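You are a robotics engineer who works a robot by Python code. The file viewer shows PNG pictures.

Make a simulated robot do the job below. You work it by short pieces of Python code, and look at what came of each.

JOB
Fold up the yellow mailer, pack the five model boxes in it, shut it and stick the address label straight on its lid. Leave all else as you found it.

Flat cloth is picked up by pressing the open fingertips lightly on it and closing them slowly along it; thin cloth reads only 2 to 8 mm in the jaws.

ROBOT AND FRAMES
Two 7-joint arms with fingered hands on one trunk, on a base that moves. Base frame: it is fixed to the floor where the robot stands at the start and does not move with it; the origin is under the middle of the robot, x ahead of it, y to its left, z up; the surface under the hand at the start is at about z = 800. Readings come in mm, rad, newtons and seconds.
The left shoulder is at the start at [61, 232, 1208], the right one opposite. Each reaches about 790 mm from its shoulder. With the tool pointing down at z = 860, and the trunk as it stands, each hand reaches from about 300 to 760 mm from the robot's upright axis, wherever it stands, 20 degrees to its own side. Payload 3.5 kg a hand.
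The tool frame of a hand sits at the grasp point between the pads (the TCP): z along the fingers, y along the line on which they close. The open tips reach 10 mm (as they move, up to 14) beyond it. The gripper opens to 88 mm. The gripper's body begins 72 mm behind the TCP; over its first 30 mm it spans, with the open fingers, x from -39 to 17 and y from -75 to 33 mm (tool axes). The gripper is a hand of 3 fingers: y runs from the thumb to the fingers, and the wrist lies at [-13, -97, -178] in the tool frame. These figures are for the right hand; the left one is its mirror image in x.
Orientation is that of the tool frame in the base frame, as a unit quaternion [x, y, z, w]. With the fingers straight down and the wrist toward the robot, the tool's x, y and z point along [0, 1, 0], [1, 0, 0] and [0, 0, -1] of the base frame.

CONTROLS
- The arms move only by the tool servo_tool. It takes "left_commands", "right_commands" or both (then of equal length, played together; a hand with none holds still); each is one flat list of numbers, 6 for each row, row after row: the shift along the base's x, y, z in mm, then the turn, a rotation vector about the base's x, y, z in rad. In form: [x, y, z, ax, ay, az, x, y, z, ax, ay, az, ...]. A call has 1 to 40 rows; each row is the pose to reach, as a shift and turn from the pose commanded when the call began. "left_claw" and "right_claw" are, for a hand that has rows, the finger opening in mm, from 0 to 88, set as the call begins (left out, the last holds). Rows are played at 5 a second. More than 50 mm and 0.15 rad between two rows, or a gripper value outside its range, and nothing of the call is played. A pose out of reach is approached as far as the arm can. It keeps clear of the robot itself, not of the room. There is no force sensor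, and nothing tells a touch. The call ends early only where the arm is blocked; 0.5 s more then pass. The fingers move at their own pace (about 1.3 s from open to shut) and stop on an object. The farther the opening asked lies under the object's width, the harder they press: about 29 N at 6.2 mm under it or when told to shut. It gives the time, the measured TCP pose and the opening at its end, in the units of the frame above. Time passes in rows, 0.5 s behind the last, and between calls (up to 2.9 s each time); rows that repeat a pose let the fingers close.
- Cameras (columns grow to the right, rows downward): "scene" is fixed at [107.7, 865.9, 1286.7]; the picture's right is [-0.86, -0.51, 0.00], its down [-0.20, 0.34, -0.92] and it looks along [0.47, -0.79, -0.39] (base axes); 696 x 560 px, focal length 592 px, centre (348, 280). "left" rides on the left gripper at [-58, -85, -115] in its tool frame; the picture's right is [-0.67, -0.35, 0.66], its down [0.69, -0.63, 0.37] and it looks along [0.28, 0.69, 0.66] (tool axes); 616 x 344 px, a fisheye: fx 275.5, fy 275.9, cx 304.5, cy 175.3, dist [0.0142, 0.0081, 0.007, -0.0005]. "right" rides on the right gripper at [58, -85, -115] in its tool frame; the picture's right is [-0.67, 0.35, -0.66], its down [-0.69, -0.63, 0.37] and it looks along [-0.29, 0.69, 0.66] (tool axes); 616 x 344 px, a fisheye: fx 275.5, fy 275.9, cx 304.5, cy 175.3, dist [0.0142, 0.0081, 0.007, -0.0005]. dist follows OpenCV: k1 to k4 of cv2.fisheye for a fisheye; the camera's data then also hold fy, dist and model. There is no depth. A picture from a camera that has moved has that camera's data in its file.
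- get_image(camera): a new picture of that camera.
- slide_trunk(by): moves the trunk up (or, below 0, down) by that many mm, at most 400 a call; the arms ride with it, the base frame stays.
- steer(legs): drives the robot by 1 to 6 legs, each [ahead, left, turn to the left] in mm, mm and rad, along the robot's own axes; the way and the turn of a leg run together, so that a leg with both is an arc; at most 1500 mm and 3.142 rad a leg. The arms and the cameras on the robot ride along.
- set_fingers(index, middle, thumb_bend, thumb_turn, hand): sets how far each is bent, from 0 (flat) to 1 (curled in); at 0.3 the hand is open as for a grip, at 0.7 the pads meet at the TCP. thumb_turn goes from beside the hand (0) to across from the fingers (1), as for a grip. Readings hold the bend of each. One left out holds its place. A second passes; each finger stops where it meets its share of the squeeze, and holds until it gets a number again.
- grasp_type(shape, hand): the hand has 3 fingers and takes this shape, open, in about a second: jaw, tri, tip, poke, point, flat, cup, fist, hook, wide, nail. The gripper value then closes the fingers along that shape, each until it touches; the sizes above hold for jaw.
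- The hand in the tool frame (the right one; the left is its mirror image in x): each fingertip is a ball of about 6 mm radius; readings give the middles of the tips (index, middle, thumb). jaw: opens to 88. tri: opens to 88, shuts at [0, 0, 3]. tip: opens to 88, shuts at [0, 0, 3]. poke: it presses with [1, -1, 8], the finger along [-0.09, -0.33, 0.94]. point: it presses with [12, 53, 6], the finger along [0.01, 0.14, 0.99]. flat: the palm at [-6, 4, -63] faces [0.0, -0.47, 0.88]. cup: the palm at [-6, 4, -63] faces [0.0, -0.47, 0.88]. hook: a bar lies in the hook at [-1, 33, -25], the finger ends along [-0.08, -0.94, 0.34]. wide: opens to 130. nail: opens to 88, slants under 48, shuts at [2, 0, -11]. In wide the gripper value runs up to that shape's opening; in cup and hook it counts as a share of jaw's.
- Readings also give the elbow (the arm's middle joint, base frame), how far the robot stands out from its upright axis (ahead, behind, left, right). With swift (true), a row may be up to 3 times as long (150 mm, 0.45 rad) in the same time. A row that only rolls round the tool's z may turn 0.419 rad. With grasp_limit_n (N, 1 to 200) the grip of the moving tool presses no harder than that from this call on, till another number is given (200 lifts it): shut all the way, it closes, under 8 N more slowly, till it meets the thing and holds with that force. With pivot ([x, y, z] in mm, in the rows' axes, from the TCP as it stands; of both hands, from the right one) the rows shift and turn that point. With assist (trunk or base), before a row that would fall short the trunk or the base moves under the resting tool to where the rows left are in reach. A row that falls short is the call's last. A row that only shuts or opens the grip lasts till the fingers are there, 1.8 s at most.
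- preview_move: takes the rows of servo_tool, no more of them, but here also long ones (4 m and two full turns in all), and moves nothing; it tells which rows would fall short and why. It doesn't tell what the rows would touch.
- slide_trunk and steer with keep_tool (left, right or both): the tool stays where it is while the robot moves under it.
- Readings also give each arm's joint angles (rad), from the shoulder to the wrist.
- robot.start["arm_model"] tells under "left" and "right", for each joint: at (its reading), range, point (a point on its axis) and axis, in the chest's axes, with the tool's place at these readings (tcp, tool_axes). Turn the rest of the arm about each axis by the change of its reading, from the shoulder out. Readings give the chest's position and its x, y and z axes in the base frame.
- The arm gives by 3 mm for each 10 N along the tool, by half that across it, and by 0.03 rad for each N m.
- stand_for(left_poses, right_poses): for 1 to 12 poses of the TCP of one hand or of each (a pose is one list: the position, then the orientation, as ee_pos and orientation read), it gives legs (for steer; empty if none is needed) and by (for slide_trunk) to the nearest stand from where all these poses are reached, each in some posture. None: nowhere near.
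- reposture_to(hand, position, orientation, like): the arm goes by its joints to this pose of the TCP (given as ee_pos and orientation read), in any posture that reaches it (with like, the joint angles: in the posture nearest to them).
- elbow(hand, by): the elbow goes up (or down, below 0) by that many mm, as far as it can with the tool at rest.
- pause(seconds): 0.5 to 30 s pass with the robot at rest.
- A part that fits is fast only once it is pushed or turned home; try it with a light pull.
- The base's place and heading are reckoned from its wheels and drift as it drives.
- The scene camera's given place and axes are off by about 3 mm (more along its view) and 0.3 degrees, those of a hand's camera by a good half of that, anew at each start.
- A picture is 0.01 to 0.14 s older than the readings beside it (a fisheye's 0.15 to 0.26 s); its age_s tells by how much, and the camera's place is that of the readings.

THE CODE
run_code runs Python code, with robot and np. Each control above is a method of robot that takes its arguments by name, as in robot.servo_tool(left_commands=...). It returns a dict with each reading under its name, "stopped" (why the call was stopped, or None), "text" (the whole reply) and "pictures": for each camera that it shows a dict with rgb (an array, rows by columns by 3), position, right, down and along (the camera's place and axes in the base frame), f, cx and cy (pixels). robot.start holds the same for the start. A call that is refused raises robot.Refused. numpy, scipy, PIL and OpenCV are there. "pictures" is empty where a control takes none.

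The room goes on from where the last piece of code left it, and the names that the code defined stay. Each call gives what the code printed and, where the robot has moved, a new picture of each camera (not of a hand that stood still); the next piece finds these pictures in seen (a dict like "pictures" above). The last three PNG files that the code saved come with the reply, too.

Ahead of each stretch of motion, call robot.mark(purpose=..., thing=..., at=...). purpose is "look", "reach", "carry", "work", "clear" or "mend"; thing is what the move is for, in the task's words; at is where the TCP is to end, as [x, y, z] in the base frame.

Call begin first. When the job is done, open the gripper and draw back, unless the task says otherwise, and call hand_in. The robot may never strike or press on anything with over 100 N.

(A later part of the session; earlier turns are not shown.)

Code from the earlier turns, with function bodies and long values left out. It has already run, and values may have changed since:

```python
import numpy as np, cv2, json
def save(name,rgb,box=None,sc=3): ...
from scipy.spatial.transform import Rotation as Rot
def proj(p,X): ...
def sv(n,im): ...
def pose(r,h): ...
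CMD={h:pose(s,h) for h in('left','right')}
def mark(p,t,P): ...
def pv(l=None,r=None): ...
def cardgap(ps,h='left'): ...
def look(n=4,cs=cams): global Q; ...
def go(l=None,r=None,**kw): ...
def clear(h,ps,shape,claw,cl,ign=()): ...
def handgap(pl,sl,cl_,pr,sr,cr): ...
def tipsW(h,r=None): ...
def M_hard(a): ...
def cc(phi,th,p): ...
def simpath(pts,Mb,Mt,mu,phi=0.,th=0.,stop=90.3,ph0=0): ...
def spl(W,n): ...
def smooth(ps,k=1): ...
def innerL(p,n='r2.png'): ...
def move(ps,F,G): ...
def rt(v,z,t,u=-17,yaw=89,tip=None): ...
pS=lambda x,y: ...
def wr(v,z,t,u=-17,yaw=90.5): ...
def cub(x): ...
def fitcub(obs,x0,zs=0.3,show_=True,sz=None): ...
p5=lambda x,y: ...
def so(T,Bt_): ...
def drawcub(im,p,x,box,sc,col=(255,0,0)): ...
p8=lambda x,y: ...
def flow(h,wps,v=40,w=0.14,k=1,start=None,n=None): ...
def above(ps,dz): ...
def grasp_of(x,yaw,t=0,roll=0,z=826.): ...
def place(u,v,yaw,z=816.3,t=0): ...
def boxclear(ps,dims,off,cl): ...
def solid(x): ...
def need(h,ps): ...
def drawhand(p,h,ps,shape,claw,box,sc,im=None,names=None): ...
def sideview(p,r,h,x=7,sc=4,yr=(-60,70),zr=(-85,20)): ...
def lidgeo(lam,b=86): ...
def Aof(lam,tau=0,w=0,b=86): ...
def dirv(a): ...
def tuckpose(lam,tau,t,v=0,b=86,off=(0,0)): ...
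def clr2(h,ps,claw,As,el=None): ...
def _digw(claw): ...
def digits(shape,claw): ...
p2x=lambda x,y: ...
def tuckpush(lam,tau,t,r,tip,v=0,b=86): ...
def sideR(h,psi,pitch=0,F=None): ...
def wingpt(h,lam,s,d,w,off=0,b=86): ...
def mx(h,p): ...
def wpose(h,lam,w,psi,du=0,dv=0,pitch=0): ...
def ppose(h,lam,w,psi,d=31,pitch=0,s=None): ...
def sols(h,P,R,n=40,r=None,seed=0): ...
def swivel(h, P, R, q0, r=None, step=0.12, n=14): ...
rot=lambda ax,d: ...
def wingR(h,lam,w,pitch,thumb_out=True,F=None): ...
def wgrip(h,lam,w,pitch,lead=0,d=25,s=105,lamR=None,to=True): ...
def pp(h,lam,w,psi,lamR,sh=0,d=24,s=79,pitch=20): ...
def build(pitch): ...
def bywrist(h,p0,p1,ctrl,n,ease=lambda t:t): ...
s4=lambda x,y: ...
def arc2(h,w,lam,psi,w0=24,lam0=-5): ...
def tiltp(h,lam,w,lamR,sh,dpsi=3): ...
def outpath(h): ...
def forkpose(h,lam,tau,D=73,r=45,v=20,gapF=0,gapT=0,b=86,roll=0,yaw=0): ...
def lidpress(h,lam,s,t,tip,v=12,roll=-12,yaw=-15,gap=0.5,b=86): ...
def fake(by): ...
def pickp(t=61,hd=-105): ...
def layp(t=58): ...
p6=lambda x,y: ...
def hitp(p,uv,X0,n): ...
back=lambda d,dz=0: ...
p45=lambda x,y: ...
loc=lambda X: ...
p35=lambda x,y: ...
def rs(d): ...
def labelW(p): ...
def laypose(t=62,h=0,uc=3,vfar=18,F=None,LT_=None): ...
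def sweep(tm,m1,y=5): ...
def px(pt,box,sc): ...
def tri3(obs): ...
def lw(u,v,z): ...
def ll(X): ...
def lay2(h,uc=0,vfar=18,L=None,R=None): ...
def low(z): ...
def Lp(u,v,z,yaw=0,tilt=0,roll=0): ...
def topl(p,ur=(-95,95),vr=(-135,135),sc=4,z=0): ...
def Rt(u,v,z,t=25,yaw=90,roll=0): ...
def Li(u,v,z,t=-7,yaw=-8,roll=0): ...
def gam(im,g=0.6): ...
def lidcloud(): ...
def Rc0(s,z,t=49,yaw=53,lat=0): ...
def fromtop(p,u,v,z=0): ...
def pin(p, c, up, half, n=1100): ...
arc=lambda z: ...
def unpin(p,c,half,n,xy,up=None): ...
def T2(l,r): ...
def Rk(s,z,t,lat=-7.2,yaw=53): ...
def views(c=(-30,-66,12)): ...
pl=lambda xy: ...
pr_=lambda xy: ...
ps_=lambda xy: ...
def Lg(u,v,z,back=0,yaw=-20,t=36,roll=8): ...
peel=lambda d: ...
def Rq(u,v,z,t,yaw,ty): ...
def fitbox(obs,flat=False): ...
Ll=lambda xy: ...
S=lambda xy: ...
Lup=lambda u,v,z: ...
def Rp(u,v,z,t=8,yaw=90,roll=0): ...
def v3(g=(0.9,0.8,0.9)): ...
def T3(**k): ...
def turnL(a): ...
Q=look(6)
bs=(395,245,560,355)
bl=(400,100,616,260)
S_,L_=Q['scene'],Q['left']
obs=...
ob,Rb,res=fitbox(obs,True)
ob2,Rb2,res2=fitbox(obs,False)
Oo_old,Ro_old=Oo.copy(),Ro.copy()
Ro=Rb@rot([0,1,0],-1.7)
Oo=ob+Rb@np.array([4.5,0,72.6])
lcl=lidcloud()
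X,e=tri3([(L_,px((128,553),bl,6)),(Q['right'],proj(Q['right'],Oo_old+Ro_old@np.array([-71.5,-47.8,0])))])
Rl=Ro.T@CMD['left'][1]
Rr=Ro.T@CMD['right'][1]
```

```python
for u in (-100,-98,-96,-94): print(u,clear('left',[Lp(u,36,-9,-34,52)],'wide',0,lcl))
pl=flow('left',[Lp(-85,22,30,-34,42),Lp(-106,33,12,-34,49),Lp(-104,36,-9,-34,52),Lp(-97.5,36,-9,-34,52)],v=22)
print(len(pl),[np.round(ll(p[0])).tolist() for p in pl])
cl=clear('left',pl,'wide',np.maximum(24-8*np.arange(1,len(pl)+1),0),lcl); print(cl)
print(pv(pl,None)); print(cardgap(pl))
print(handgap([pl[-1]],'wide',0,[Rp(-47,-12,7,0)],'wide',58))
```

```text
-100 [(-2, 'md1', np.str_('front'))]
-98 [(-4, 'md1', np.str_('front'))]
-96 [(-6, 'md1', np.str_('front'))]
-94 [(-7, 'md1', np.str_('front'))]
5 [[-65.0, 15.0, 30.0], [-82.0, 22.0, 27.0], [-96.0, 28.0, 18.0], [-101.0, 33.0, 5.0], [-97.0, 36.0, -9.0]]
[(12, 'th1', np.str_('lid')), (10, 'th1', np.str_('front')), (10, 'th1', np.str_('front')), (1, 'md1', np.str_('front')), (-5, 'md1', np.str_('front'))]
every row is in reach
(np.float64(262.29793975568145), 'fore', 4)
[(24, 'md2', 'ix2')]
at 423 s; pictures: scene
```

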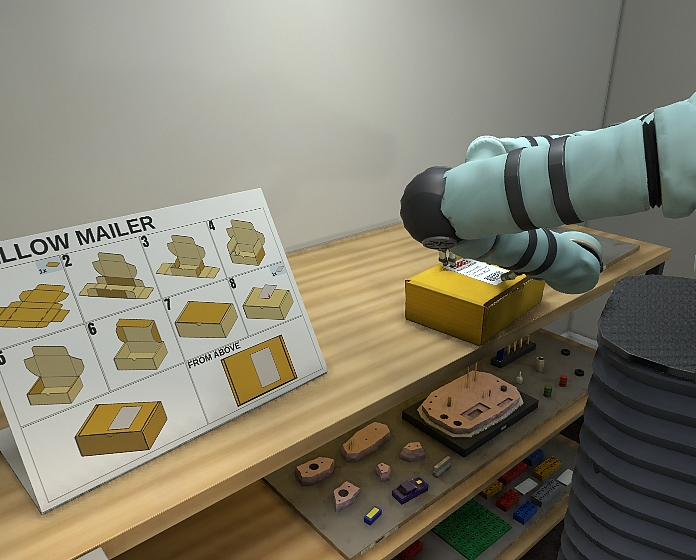

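```python
pl=flow('left',[Lp(-85,22,31,-34,42),Lp(-110,33,14,-34,49),Lp(-108,36,-8,-34,52),Lp(-101,36,-10,-34,52)],v=18)
print(len(pl),[np.round(ll(p[0])).tolist() for p in pl])
print(clear('left',pl,'wide',np.maximum(24-8*np.arange(1,len(pl)+1),0),lcl))
mark('reach','yellow mailer (front wall, to steady it)',pl[-1][0])
o=go(pl,None,lc=0)
print(np.round([ll(t) for t in tipsW('left')],1), np.round(ll(pose(o,'left')[0]),1))
Q=look(4)
save('/tmp/a.png',Q['scene']['rgb'],(385,225,600,375),6)
save('/tmp/b.png',Q['left']['rgb'],None,2)
sv('/tmp/c.png',topl(Q['right'],ur=(-125,95),vr=(-135,135),sc=4))
```

```text
6 [[-62.0, 15.0, 30.0], [-78.0, 20.0, 29.0], [-93.0, 26.0, 25.0], [-104.0, 31.0, 15.0], [-106.0, 34.0, 3.0], [-101.0, 36.0, -10.0]]
[(12, 'th1', np.str_('lid')), (12, 'th1', np.str_('front')), (13, 'th1', np.str_('front')), (11, 'md1', np.str_('front')), (4, 'md1', np.str_('front')), (-2, 'md1', np.str_('front'))]
t 424.3 stopped None
left tcp(box) [-97.5  44.1  58.1] err [-1.4 -1.6 -1.5] [-0.3  0.1 -0. ] w 0.0 wide [0.7, 0.72, 0.7, 1.0]
   tips tool [[-7.1, 1.8, 3.8], [7.5, 1.4, 2.6], [-0.2, -2.1, 1.3]] box [[-98.7, 36.0, 57.2], [-90.6, 48.2, 57.8], [-97.8, 44.1, 55.6]]
   q [1.176, 0.386, -2.089, 1.998, -0.394, -1.773, 2.59] elbow [319.3, 276.7, 1042.6]
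right tcp(box) [ 54.8 -22.2  84.9] err [0.9 2.8 4.2] [ 0.6  0.1 -0.3] w 45.0 wide [0.5, 0.49, 0.5, 1.0]
   tips tool [[5.0, 28.4, 2.9], [-9.4, 29.9, 3.5], [-0.1, -28.3, 3.6]] box [[51.3, 6.4, 81.8], [65.8, 7.1, 81.6], [53.5, -50.5, 81.4]]
   q [0.853, 0.988, -0.845, 1.754, -1.899, 1.21, 2.103] elbow [243.2, -449.8, 1075.5]
chest [2.5, -1.3, 1183.5] [-1.4, 4.1, 0.002]
[[-102.9   26.2  -12.3]
 [ -95.7   38.9  -12. ]
 [-102.7   34.3  -13.9]] [-102.4   34.3  -11.5]
at 425 s; pictures: scene, left, a.png, b.png, c.png
```

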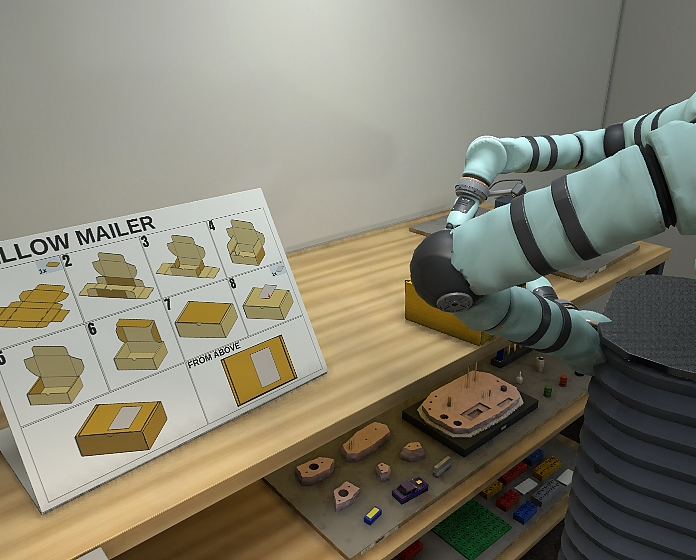

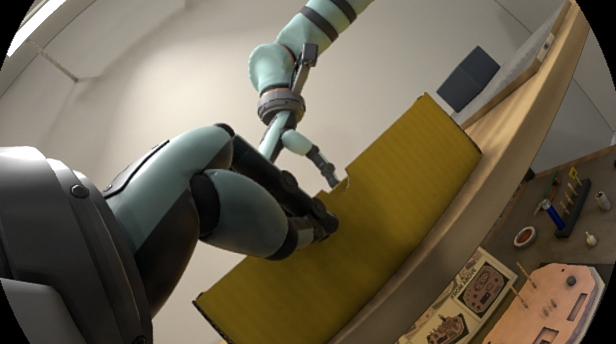

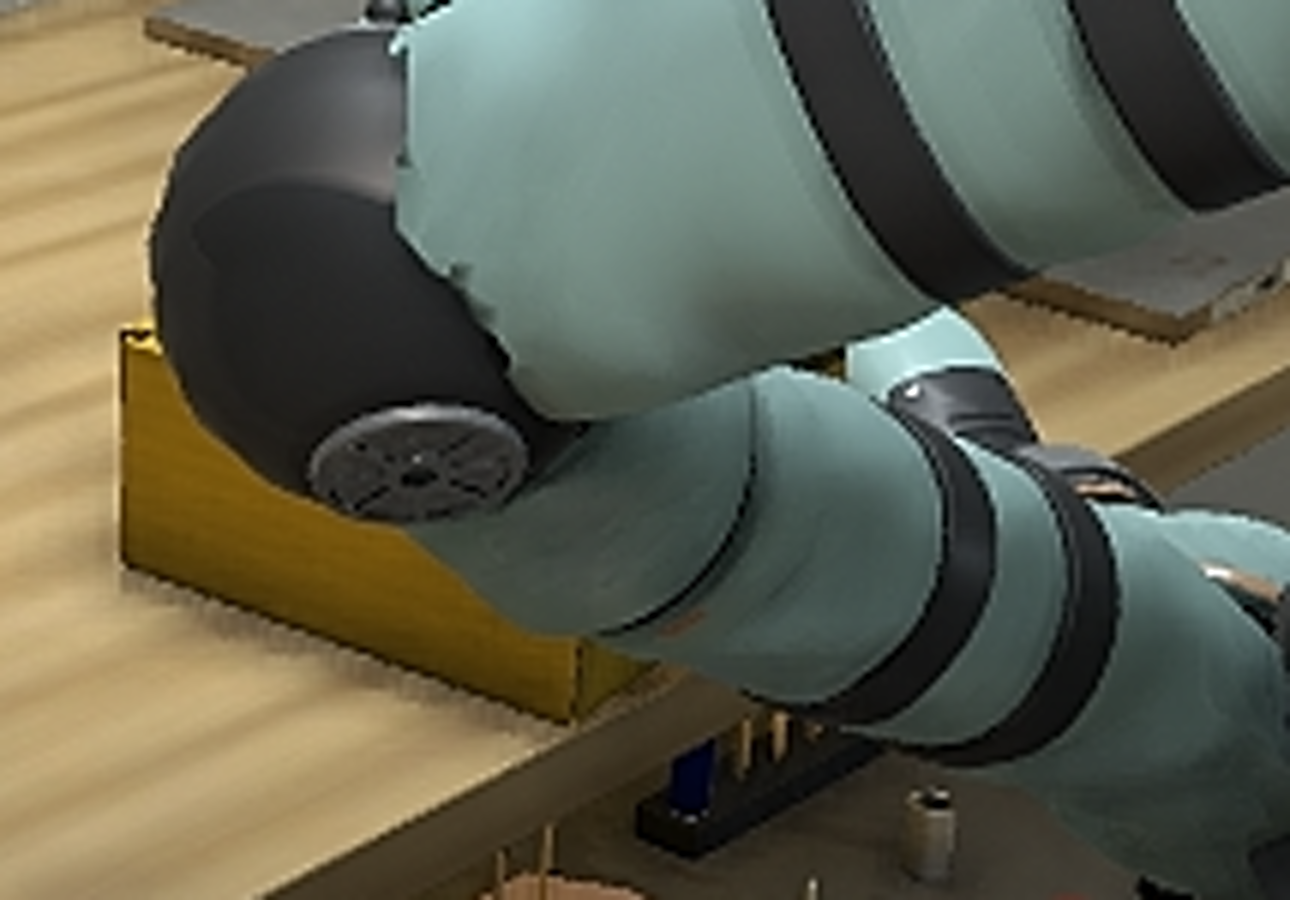

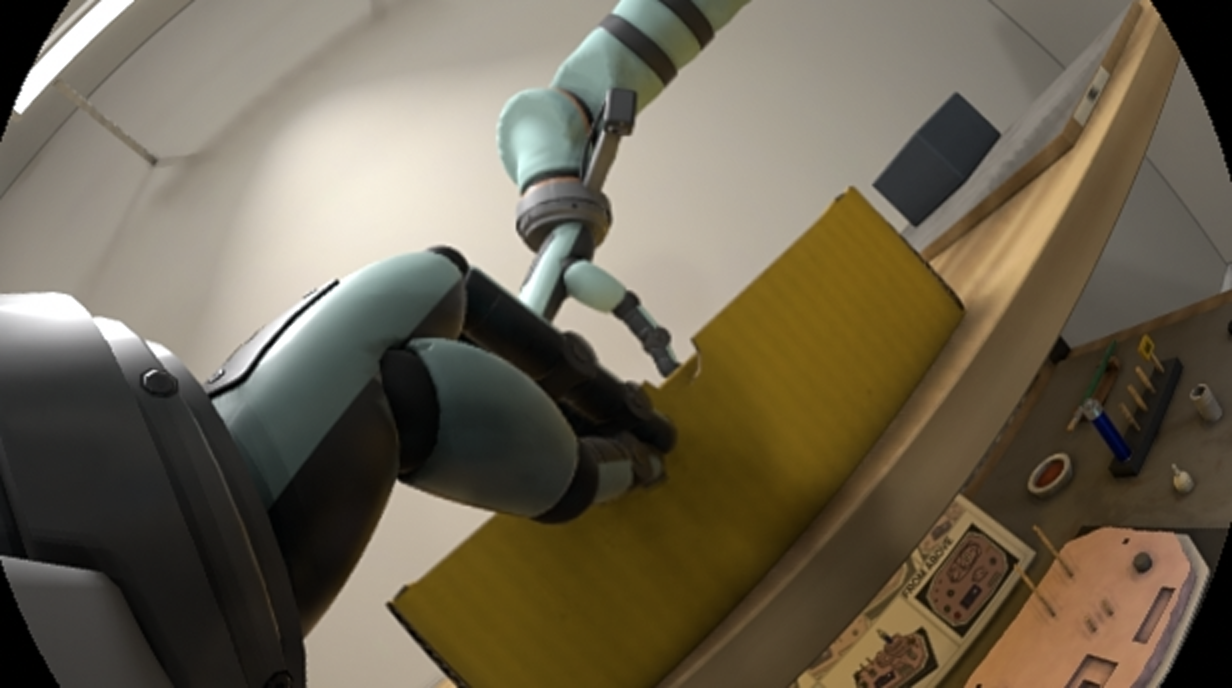

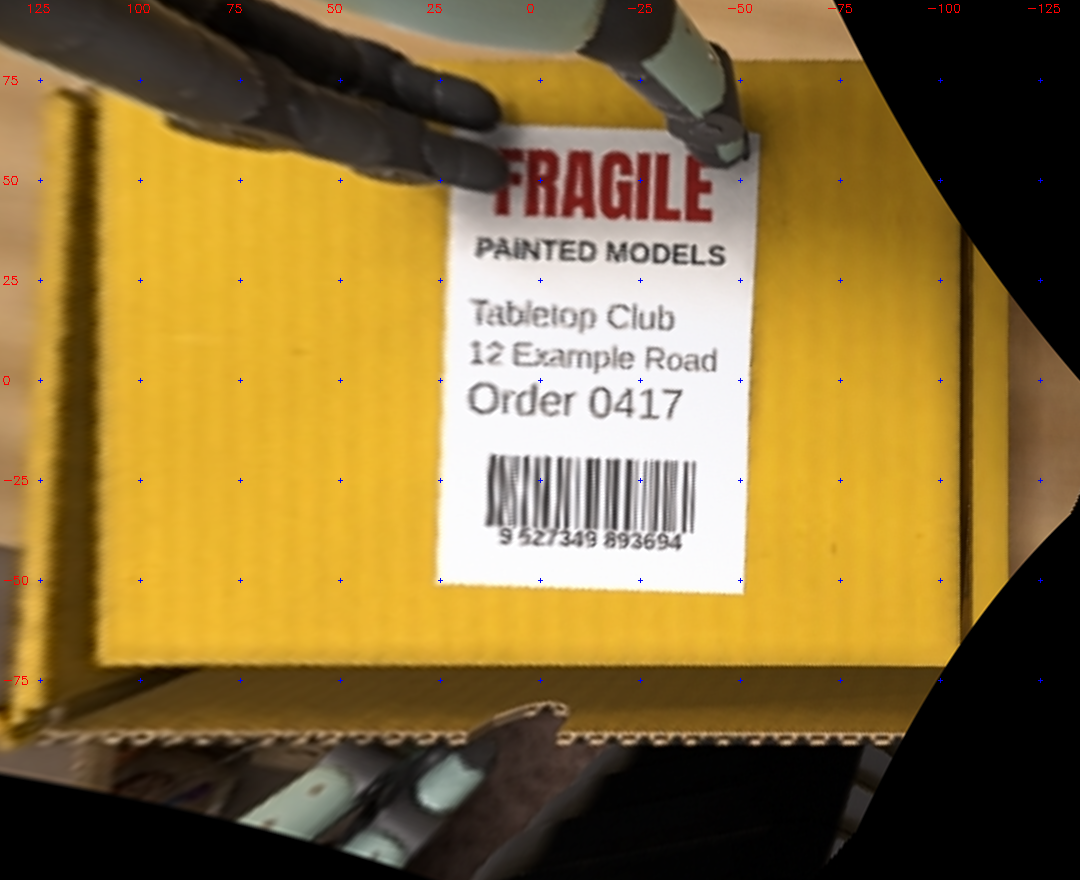

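```python
pr=[Rp(53,-19.5,7.5,-0.4,91.5),Rp(48,-18,8,0,91)]+[Rp(u,-18+ (48-u)*0.034,8-(48-u)*0.008,0,90) for u in (39,28,17,6,-5,-16,-27,-37,-44,-47)]
pl=[Lp(-98.5,36,-10,-34,52),Lp(-96.5,36,-10,-34,52)]
print(pv(pl,pr)); print(min(handgap(pl,'wide',0,pr,'wide',58)))
mark('work','address label (rub it down on the lid)',pr[-1][0])
o=go(pl,pr,rc=57)
for h in ('left','right'): print(h,np.round([ll(t) for t in tipsW(h)],1), np.round(ll(pose(o,h)[0]),1))
Q=look(4)
save('/tmp/a.png',Q['right']['rgb'],None,2)
save('/tmp/b.png',Q['left']['rgb'],None,2)
sv('/tmp/c.png',topl(Q['right'],ur=(-125,95),vr=(-135,135),sc=4))
```

```text
every row is in reach
(24, 'md2', 'ix2')
t 428.2 stopped None
left tcp(box) [-93.6  44.9  60.1] err [-2.  -0.4  0.4] [-0.2  0.1  0.2] w 0.0 wide [0.72, 0.71, 0.7, 1.0]
   tips tool [[-5.2, -0.9, 1.6], [9.5, 1.6, 3.4], [1.1, -0.1, 0.2]] box [[-96.2, 40.4, 58.4], [-84.8, 50.1, 59.5], [-92.8, 45.7, 59.9]]
   q [1.183, 0.387, -2.084, 1.995, -0.393, -1.761, 2.592] elbow [322.5, 276.0, 1040.5]
right tcp(box) [-44.7  -9.8  81.7] err [ 2.1 -0.7  3.3] [ 0.3 -0.3  0.1] w 50.9 wide [0.49, 0.47, 0.46, 1.0]
   tips tool [[3.8, 28.7, 3.3], [-9.7, 32.5, 2.9], [-3.3, -32.2, 2.4]] box [[-46.2, 19.1, 78.4], [-32.4, 21.9, 79.3], [-43.7, -42.1, 79.2]]
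   q [0.677, 1.075, -0.829, 2.166, -2.138, 1.133, 2.471] elbow [200.1, -475.6, 1065.9]
chest [1.9, -0.9, 1184.2] [-1.4, 4.1, 0.002]
left [[-100.7   30.7  -11.3]
 [ -90.1   41.3  -10.5]
 [ -97.7   36.3   -9.8]] [-98.4  35.5  -9.6]
right [[-48.6  13.5   7.3]
 [-35.1  17.3   7.7]
 [-41.4 -47.4   7.9]] [-44.7 -15.3  10.4]
at 429 s; pictures: scene, right, left, a.png, b.png, c.png
```

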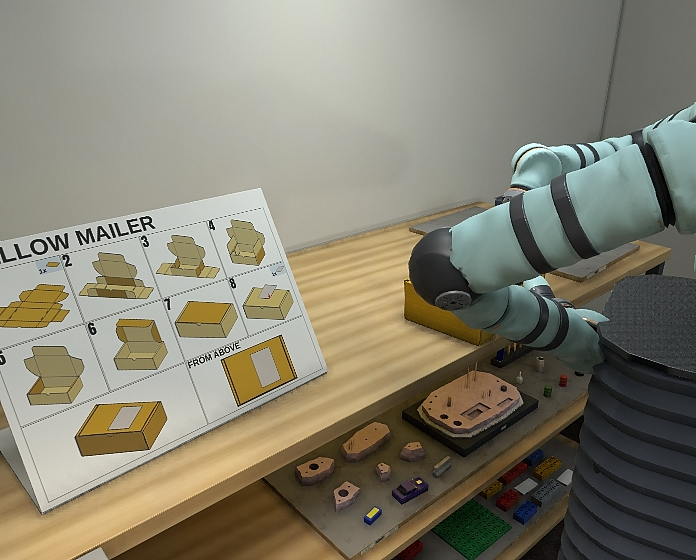

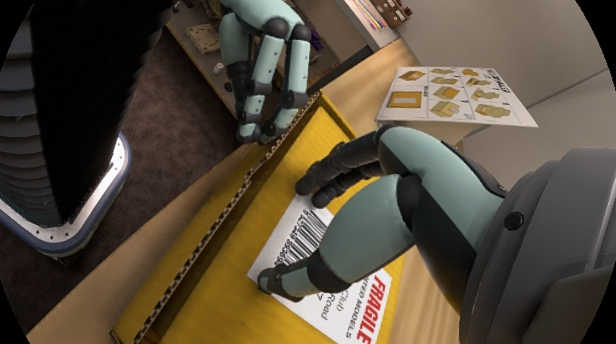

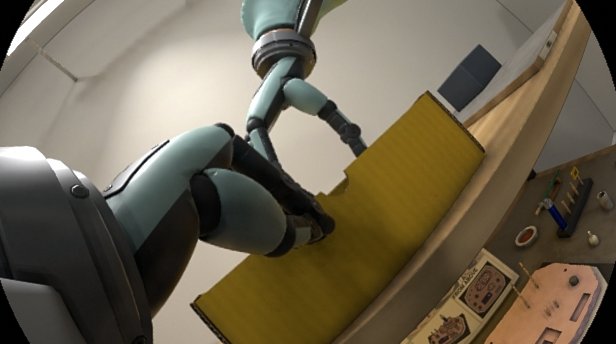

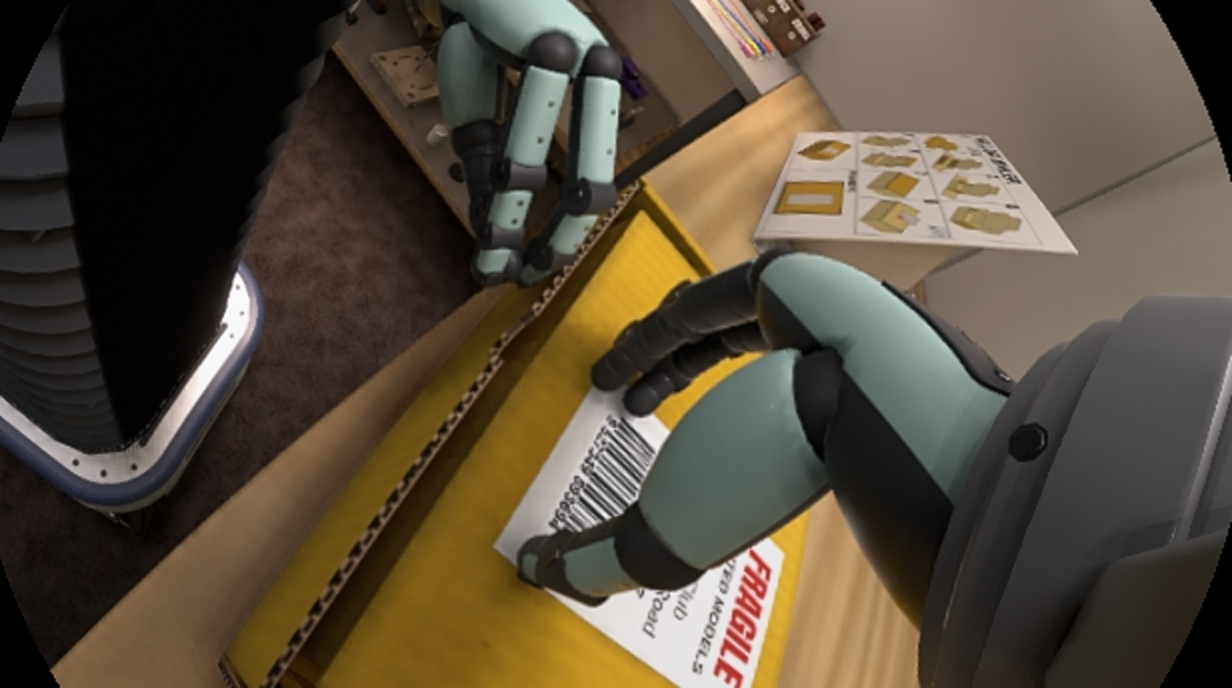

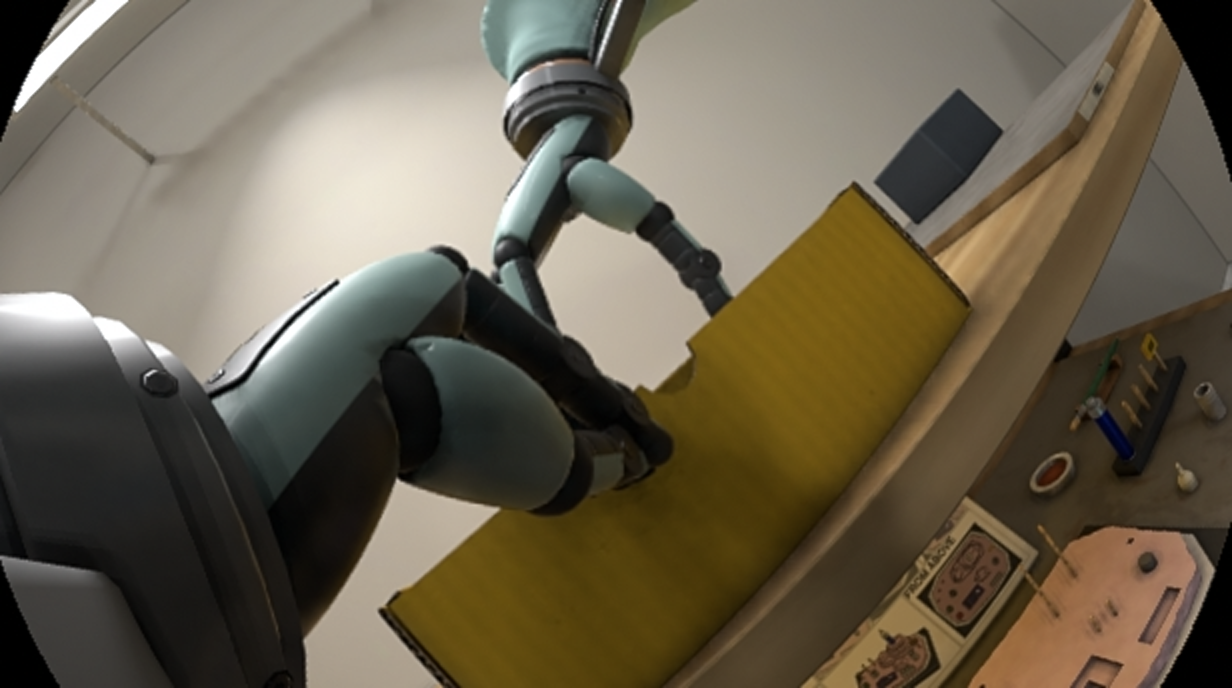

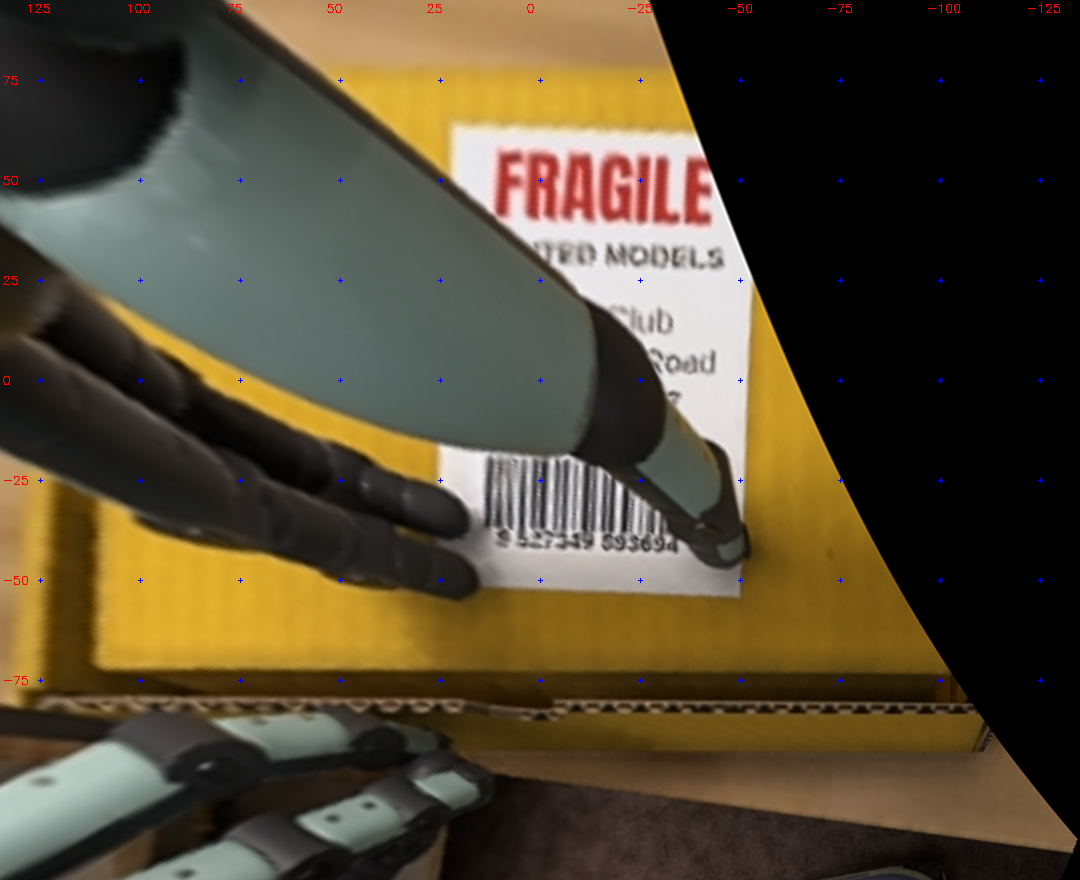

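```python
mark('work','address label (press the front corners)',lw(-51,-11.5,7))
o=go(None,[Rp(-49.5,-13,7,0,87),Rp(-51,-11.5,7,0,84),Rp(-51,-11.5,6.8,0,84),Rp(-50,-11.5,12,0,84),Rp(-49,-12,18,0,85)],rc=63,quiet=True)
print(np.round([ll(t) for t in tipsW('right')],1), np.round(ll(pose(o,'right')[0]),1))
pr=[Rp(-48.5,-12.5,18,0,86),Rp(-48,-13,15.5,0,86),Rp(-48,-13,9.5,0,86),Rp(-47.5,-13,7.3,0,86)]
pr+=[Rp(u,-13-(u+48)*0.033,7.3+(u+48)*0.007,0,86+(u+48)*0.105) for u in (-41,-31,-20,-9,2,13,24,35,45,52,55)]
print(pv(None,pr))
mark('work','address label (rub its middle down)',pr[-1][0])
o=go(None,pr,rc=16)
print(np.round([ll(t) for t in tipsW('right')],1), np.round(ll(pose(o,'right')[0]),1))
Q=look(4)
save('/tmp/a.png',Q['right']['rgb'],None,2)
sv('/tmp/c.png',topl(Q['right'],ur=(-125,95),vr=(-135,135),sc=4))
```

```text
[[-50.5  26.3  16. ]
 [-36.   26.6  14.7]
 [-52.1 -49.3  14.8]] [-48.5 -11.3  18.2]
every row is in reach
t 434.0 stopped None
left tcp(box) [-93.4  43.7  60.3] err [-1.8 -1.6  0.6] [-0.1  0.3  0.2] w 0.0 wide [0.71, 0.7, 0.7, 1.0]
   tips tool [[-4.4, -1.0, 2.3], [9.8, 3.7, 4.0], [3.3, 1.6, 1.3]] box [[-95.1, 39.5, 58.1], [-83.1, 48.1, 61.0], [-89.8, 45.1, 60.8]]
   q [1.185, 0.389, -2.084, 1.993, -0.391, -1.759, 2.592] elbow [322.4, 276.9, 1044.7]
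right tcp(box) [ 53.2 -16.1  85.2] err [-1.5  2.7  3. ] [ 0.4  0.2 -0.1] w 16.1 wide [0.63, 0.63, 0.62, 1.0]
   tips tool [[5.2, 13.8, 2.3], [-8.6, 14.0, 2.7], [-1.2, -15.2, 2.1]] box [[47.6, -2.5, 82.8], [61.3, -1.7, 82.8], [55.1, -31.2, 83.1]]
   q [0.878, 0.958, -0.853, 1.714, -1.862, 1.26, 1.981] elbow [252.8, -441.4, 1073.9]
chest [1.9, 0.3, 1183.4] [-1.4, 4.1, 0.002]
[[ 46.6  -0.7   8.8]
 [ 60.3   1.1   8.4]
 [ 56.3 -28.8   8.8]] [ 53.4 -13.8  11. ]
at 435 s; pictures: scene, right, a.png, c.png
```

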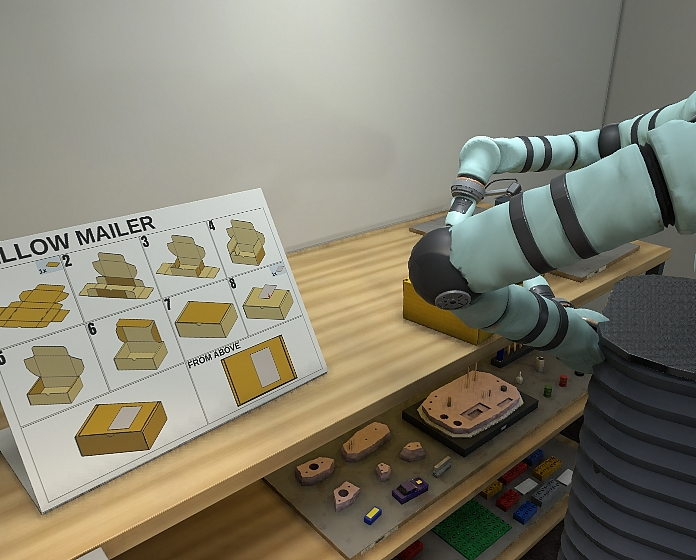

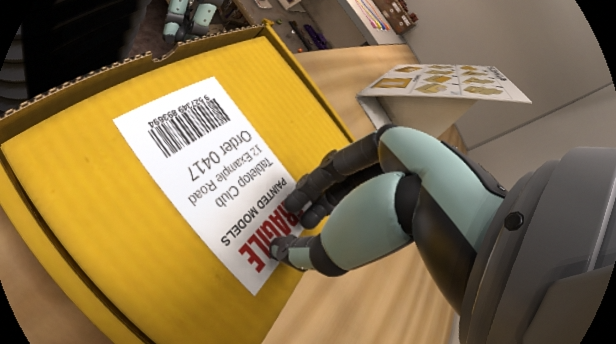

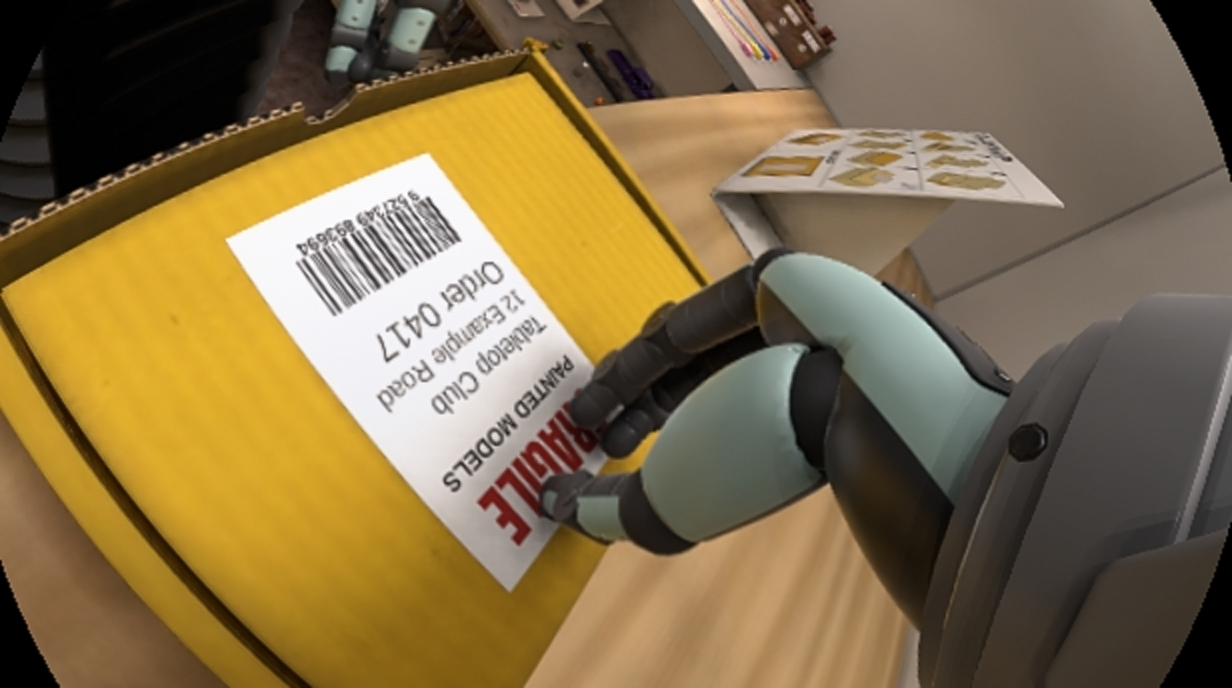

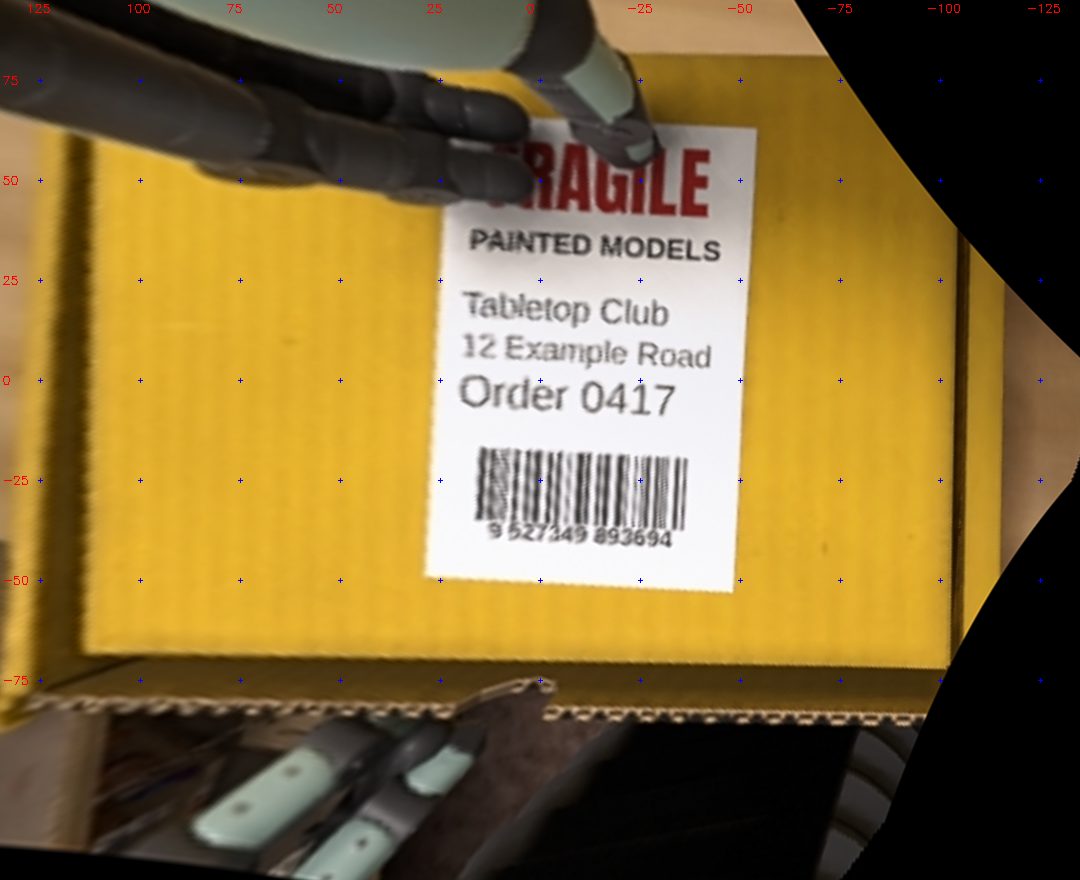

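```python
mark('work','address label (press the far corners)',lw(57,-16.5,7.5))
o=go(None,[Rp(56.5,-16.5,8,0,97),Rp(57,-16.5,7.5,0,97),Rp(57,-16.5,7.2,0,97),Rp(57,-16.5,7.2,0,97)],rc=65,quiet=True)
print(np.round([ll(t) for t in tipsW('right')],1), np.round(ll(pose(o,'right')[0]),1))
pr=[Rp(57,-16.5,13,0,97)]+flow('right',[Rp(60,-14,26,0,96),Rp(100,10,26,0,87),Rp(113,18,10,0,83.5),Rp(113,18,-10,0,83.5)],v=20,start=Rp(57,-16.5,13,0,97))
print([np.round(ll(p[0])).tolist() for p in pr]); print(clear('right',pr,'wide',65,lcl)); print(pv(None,pr))
mark('reach','yellow mailer (back wall, to square it up)',pr[-1][0])
o=go(None,pr)
print(np.round([ll(t) for t in tipsW('right')],1), np.round(ll(pose(o,'right')[0]),1))
Q=look(4)
save('/tmp/a.png',Q['right']['rgb'],None,2)
save('/tmp/b.png',Q['scene']['rgb'],(360,200,600,375),5)
sv('/tmp/c.png',topl(Q['right'],ur=(-105,125),vr=(-135,135),sc=4))
```

```text
[[ 48.1  23.7   6.5]
 [ 60.7  31.3   7.4]
 [ 62.6 -55.5   6.8]] [ 57.5 -13.1   8.9]
[[57.0, -16.0, 13.0], [65.0, -11.0, 23.0], [78.0, -3.0, 26.0], [92.0, 5.0, 25.0], [104.0, 12.0, 18.0], [111.0, 17.0, 6.0], [113.0, 18.0, -10.0]]
[(2, 'ix1', np.str_('lid')), (12, 'md1', np.str_('lid')), (15, 'ix1', np.str_('lid')), (17, 'ix1', np.str_('lid')), (23, 'th1', np.str_('lid')), (24, 'th1', np.str_('lid')), (25, 'th2', np.str_('lid'))]
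every row is in reach
t 438.0 stopped None
left tcp(box) [-92.8  43.5  60.2] err [-1.1 -1.8  0.5] [-0.1  0.2  0.2] w 0.0 wide [0.71, 0.7, 0.7, 1.0]
   tips tool [[-5.1, 0.3, 2.8], [8.7, 4.4, 3.6], [1.5, 0.6, 1.1]] box [[-94.0, 38.0, 58.7], [-83.0, 46.9, 61.7], [-90.9, 43.9, 60.0]]
   q [1.185, 0.389, -2.084, 1.997, -0.391, -1.763, 2.59] elbow [322.4, 276.9, 1044.7]
right tcp(box) [117.7  11.3  66.3] err [2.  0.3 0.3] [0.2 0.1 0.2] w 63.9 wide [0.41, 0.41, 0.42, 0.99]
   tips tool [[4.9, 37.6, 2.6], [-8.9, 38.1, 3.5], [0.4, -38.4, 2.1]] box [[120.1, 49.1, 63.8], [133.7, 47.0, 63.3], [110.2, -26.3, 64.0]]
   q [0.944, 0.803, -0.867, 1.484, -1.974, 1.173, 2.168] elbow [278.4, -401.6, 1062.1]
chest [3.9, -0.6, 1184.1] [-1.4, 4.1, 0.002]
[[114.3  56.4 -12.2]
 [128.   55.4 -13.1]
 [110.3 -19.6 -11.9]] [115.   18.5  -9.7]
at 439 s; pictures: scene, right, a.png, b.png, c.png
```

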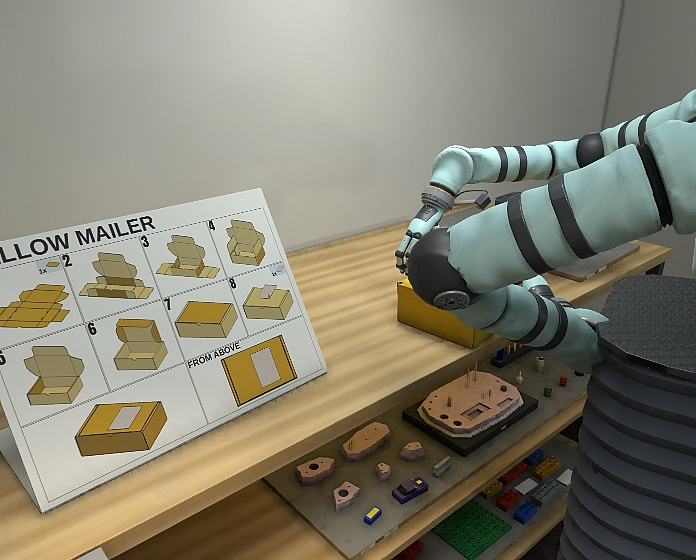

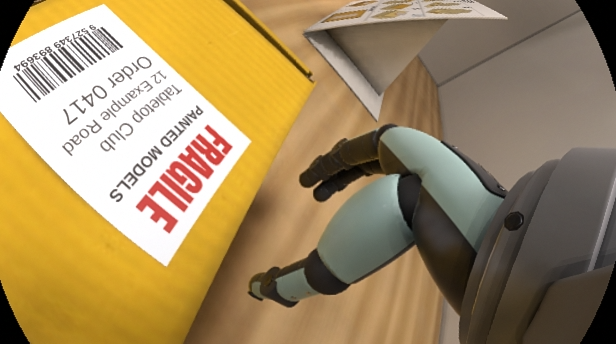

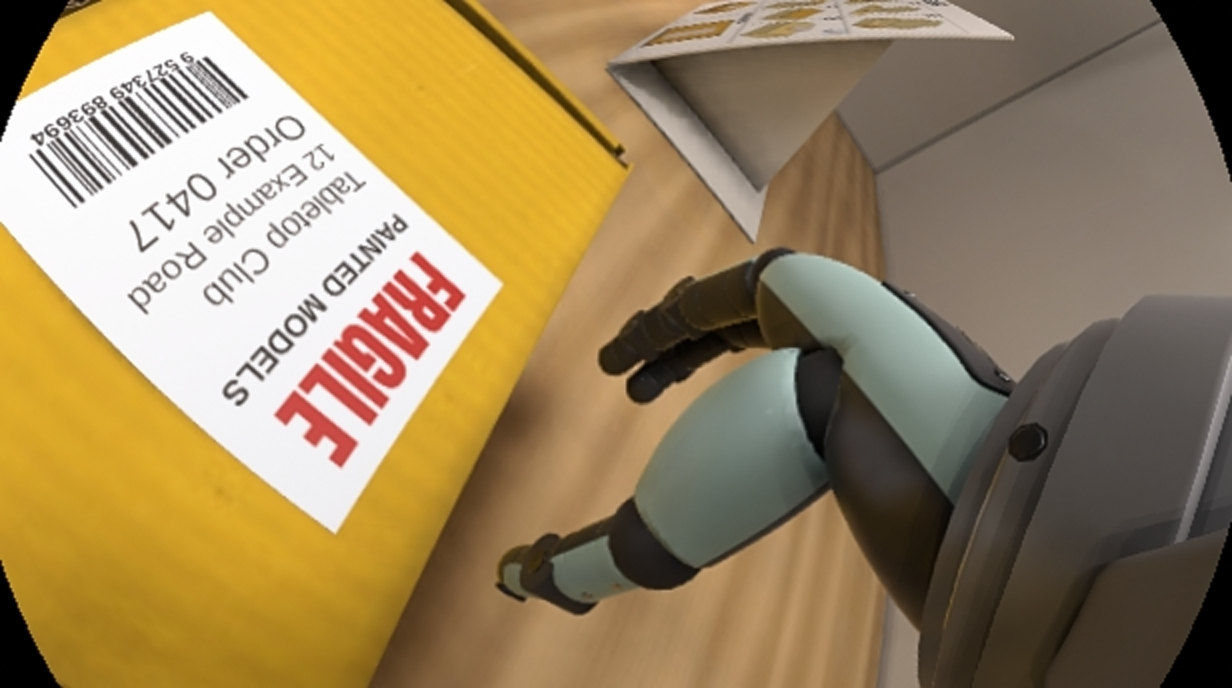

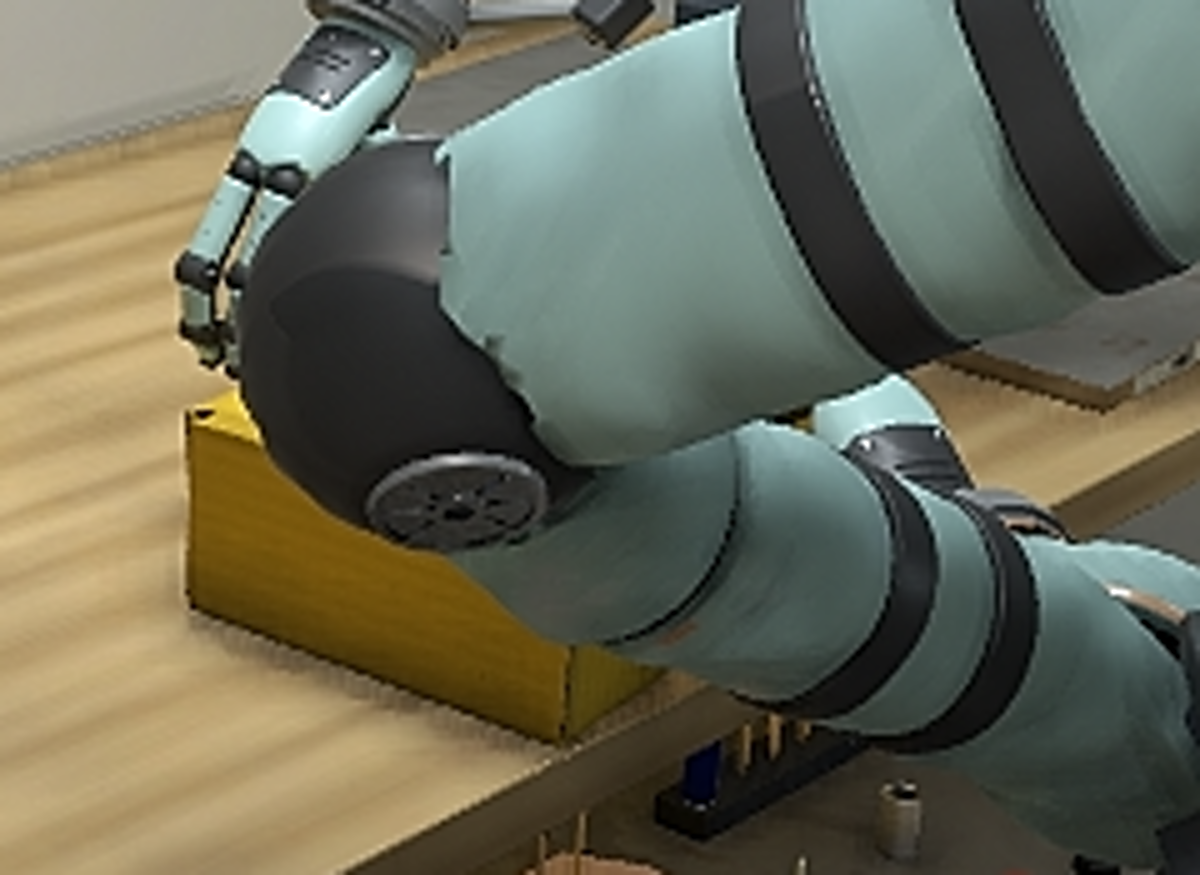

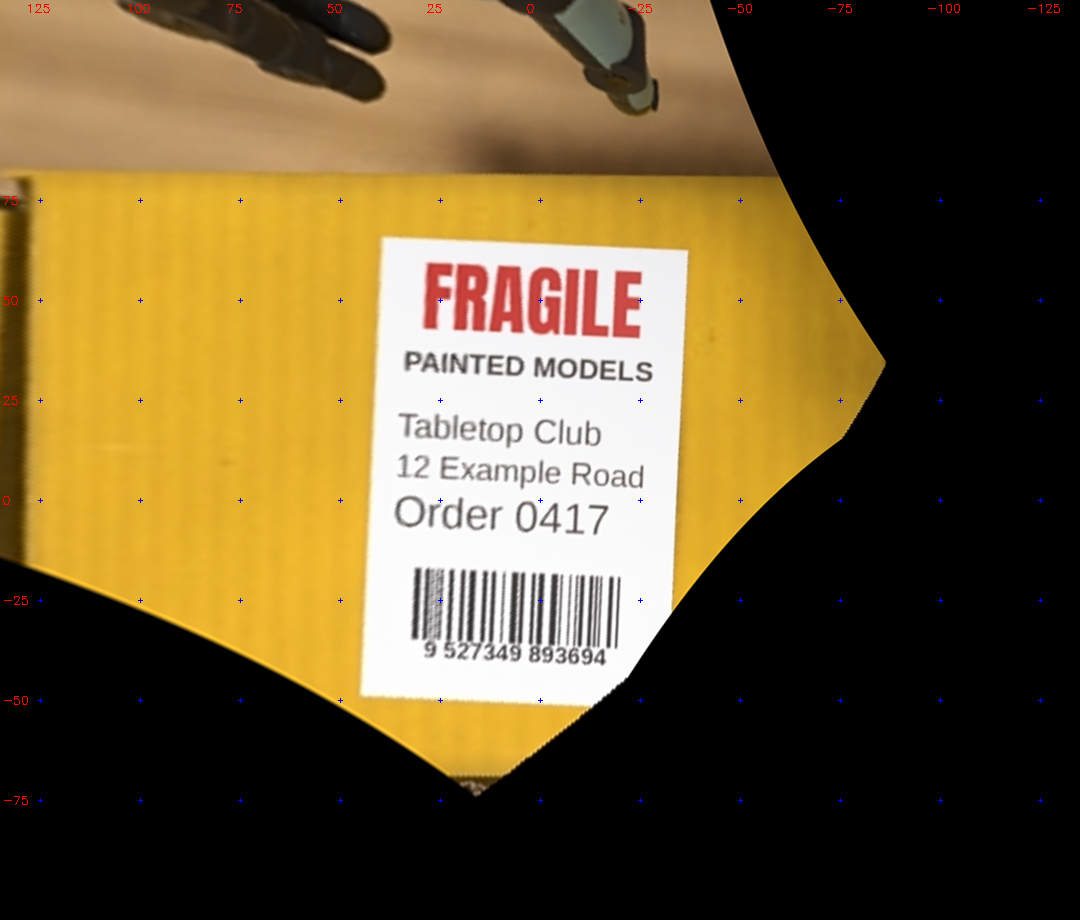

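```python
pl=[Lp(u,36,-10.3,-34,52) for u in (-93,-87,-81,-76,-73.5)]
print(pv(pl,None))
mark('work','yellow mailer (push it back from the table edge)',pl[-1][0])
o=go(pl,None)
for h in ('left','right'): print(h,np.round([ll(t) for t in tipsW(h)],1), np.round(ll(pose(o,h)[0]),1))
Q=look(4)
save('/tmp/a.png',Q['right']['rgb'],None,2)
save('/tmp/b.png',Q['scene']['rgb'],(360,200,600,375),5)
sv('/tmp/c.png',topl(Q['right'],ur=(-105,125),vr=(-115,155),sc=4))
```

```text
every row is in reach
t 442.2 stopped None
left tcp(box) [-68.7  42.7  60.1] err [-0.  -0.8 -0. ] [-0.1  0.3  0.2] w 0.0 wide [0.72, 0.71, 0.7, 1.0]
   tips tool [[-5.6, -2.8, 2.0], [9.2, 3.1, 3.8], [2.4, 2.5, -0.4]] box [[-72.2, 38.4, 56.6], [-59.2, 46.9, 60.4], [-66.3, 43.8, 62.4]]
   q [1.19, 0.414, -2.032, 1.955, -0.426, -1.656, 2.566] elbow [321.6, 284.2, 1046.7]
right tcp(box) [118.   11.3  66.1] err [2.3 0.3 0.1] [0.2 0.1 0.2] w 63.9 wide [0.41, 0.41, 0.42, 0.99]
   tips tool [[4.9, 37.6, 2.6], [-8.9, 38.1, 3.5], [0.4, -38.4, 2.1]] box [[120.4, 49.2, 63.6], [134.0, 47.1, 63.1], [110.5, -26.3, 63.8]]
   q [0.944, 0.803, -0.867, 1.484, -1.974, 1.173, 2.168] elbow [278.7, -400.4, 1061.0]
chest [5.0, -0.3, 1183.0] [-1.4, 4.1, 0.002]
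left [[-76.7  30.6 -13.7]
 [-64.3  40.1 -10.3]
 [-71.1  36.5  -8.1]] [-73.5  35.2 -10.3]
right [[114.5  56.4 -12.4]
 [128.3  55.4 -13.3]
 [110.6 -19.6 -12.1]] [115.3  18.5  -9.9]
at 443 s; pictures: scene, left, a.png, b.png, c.png
```

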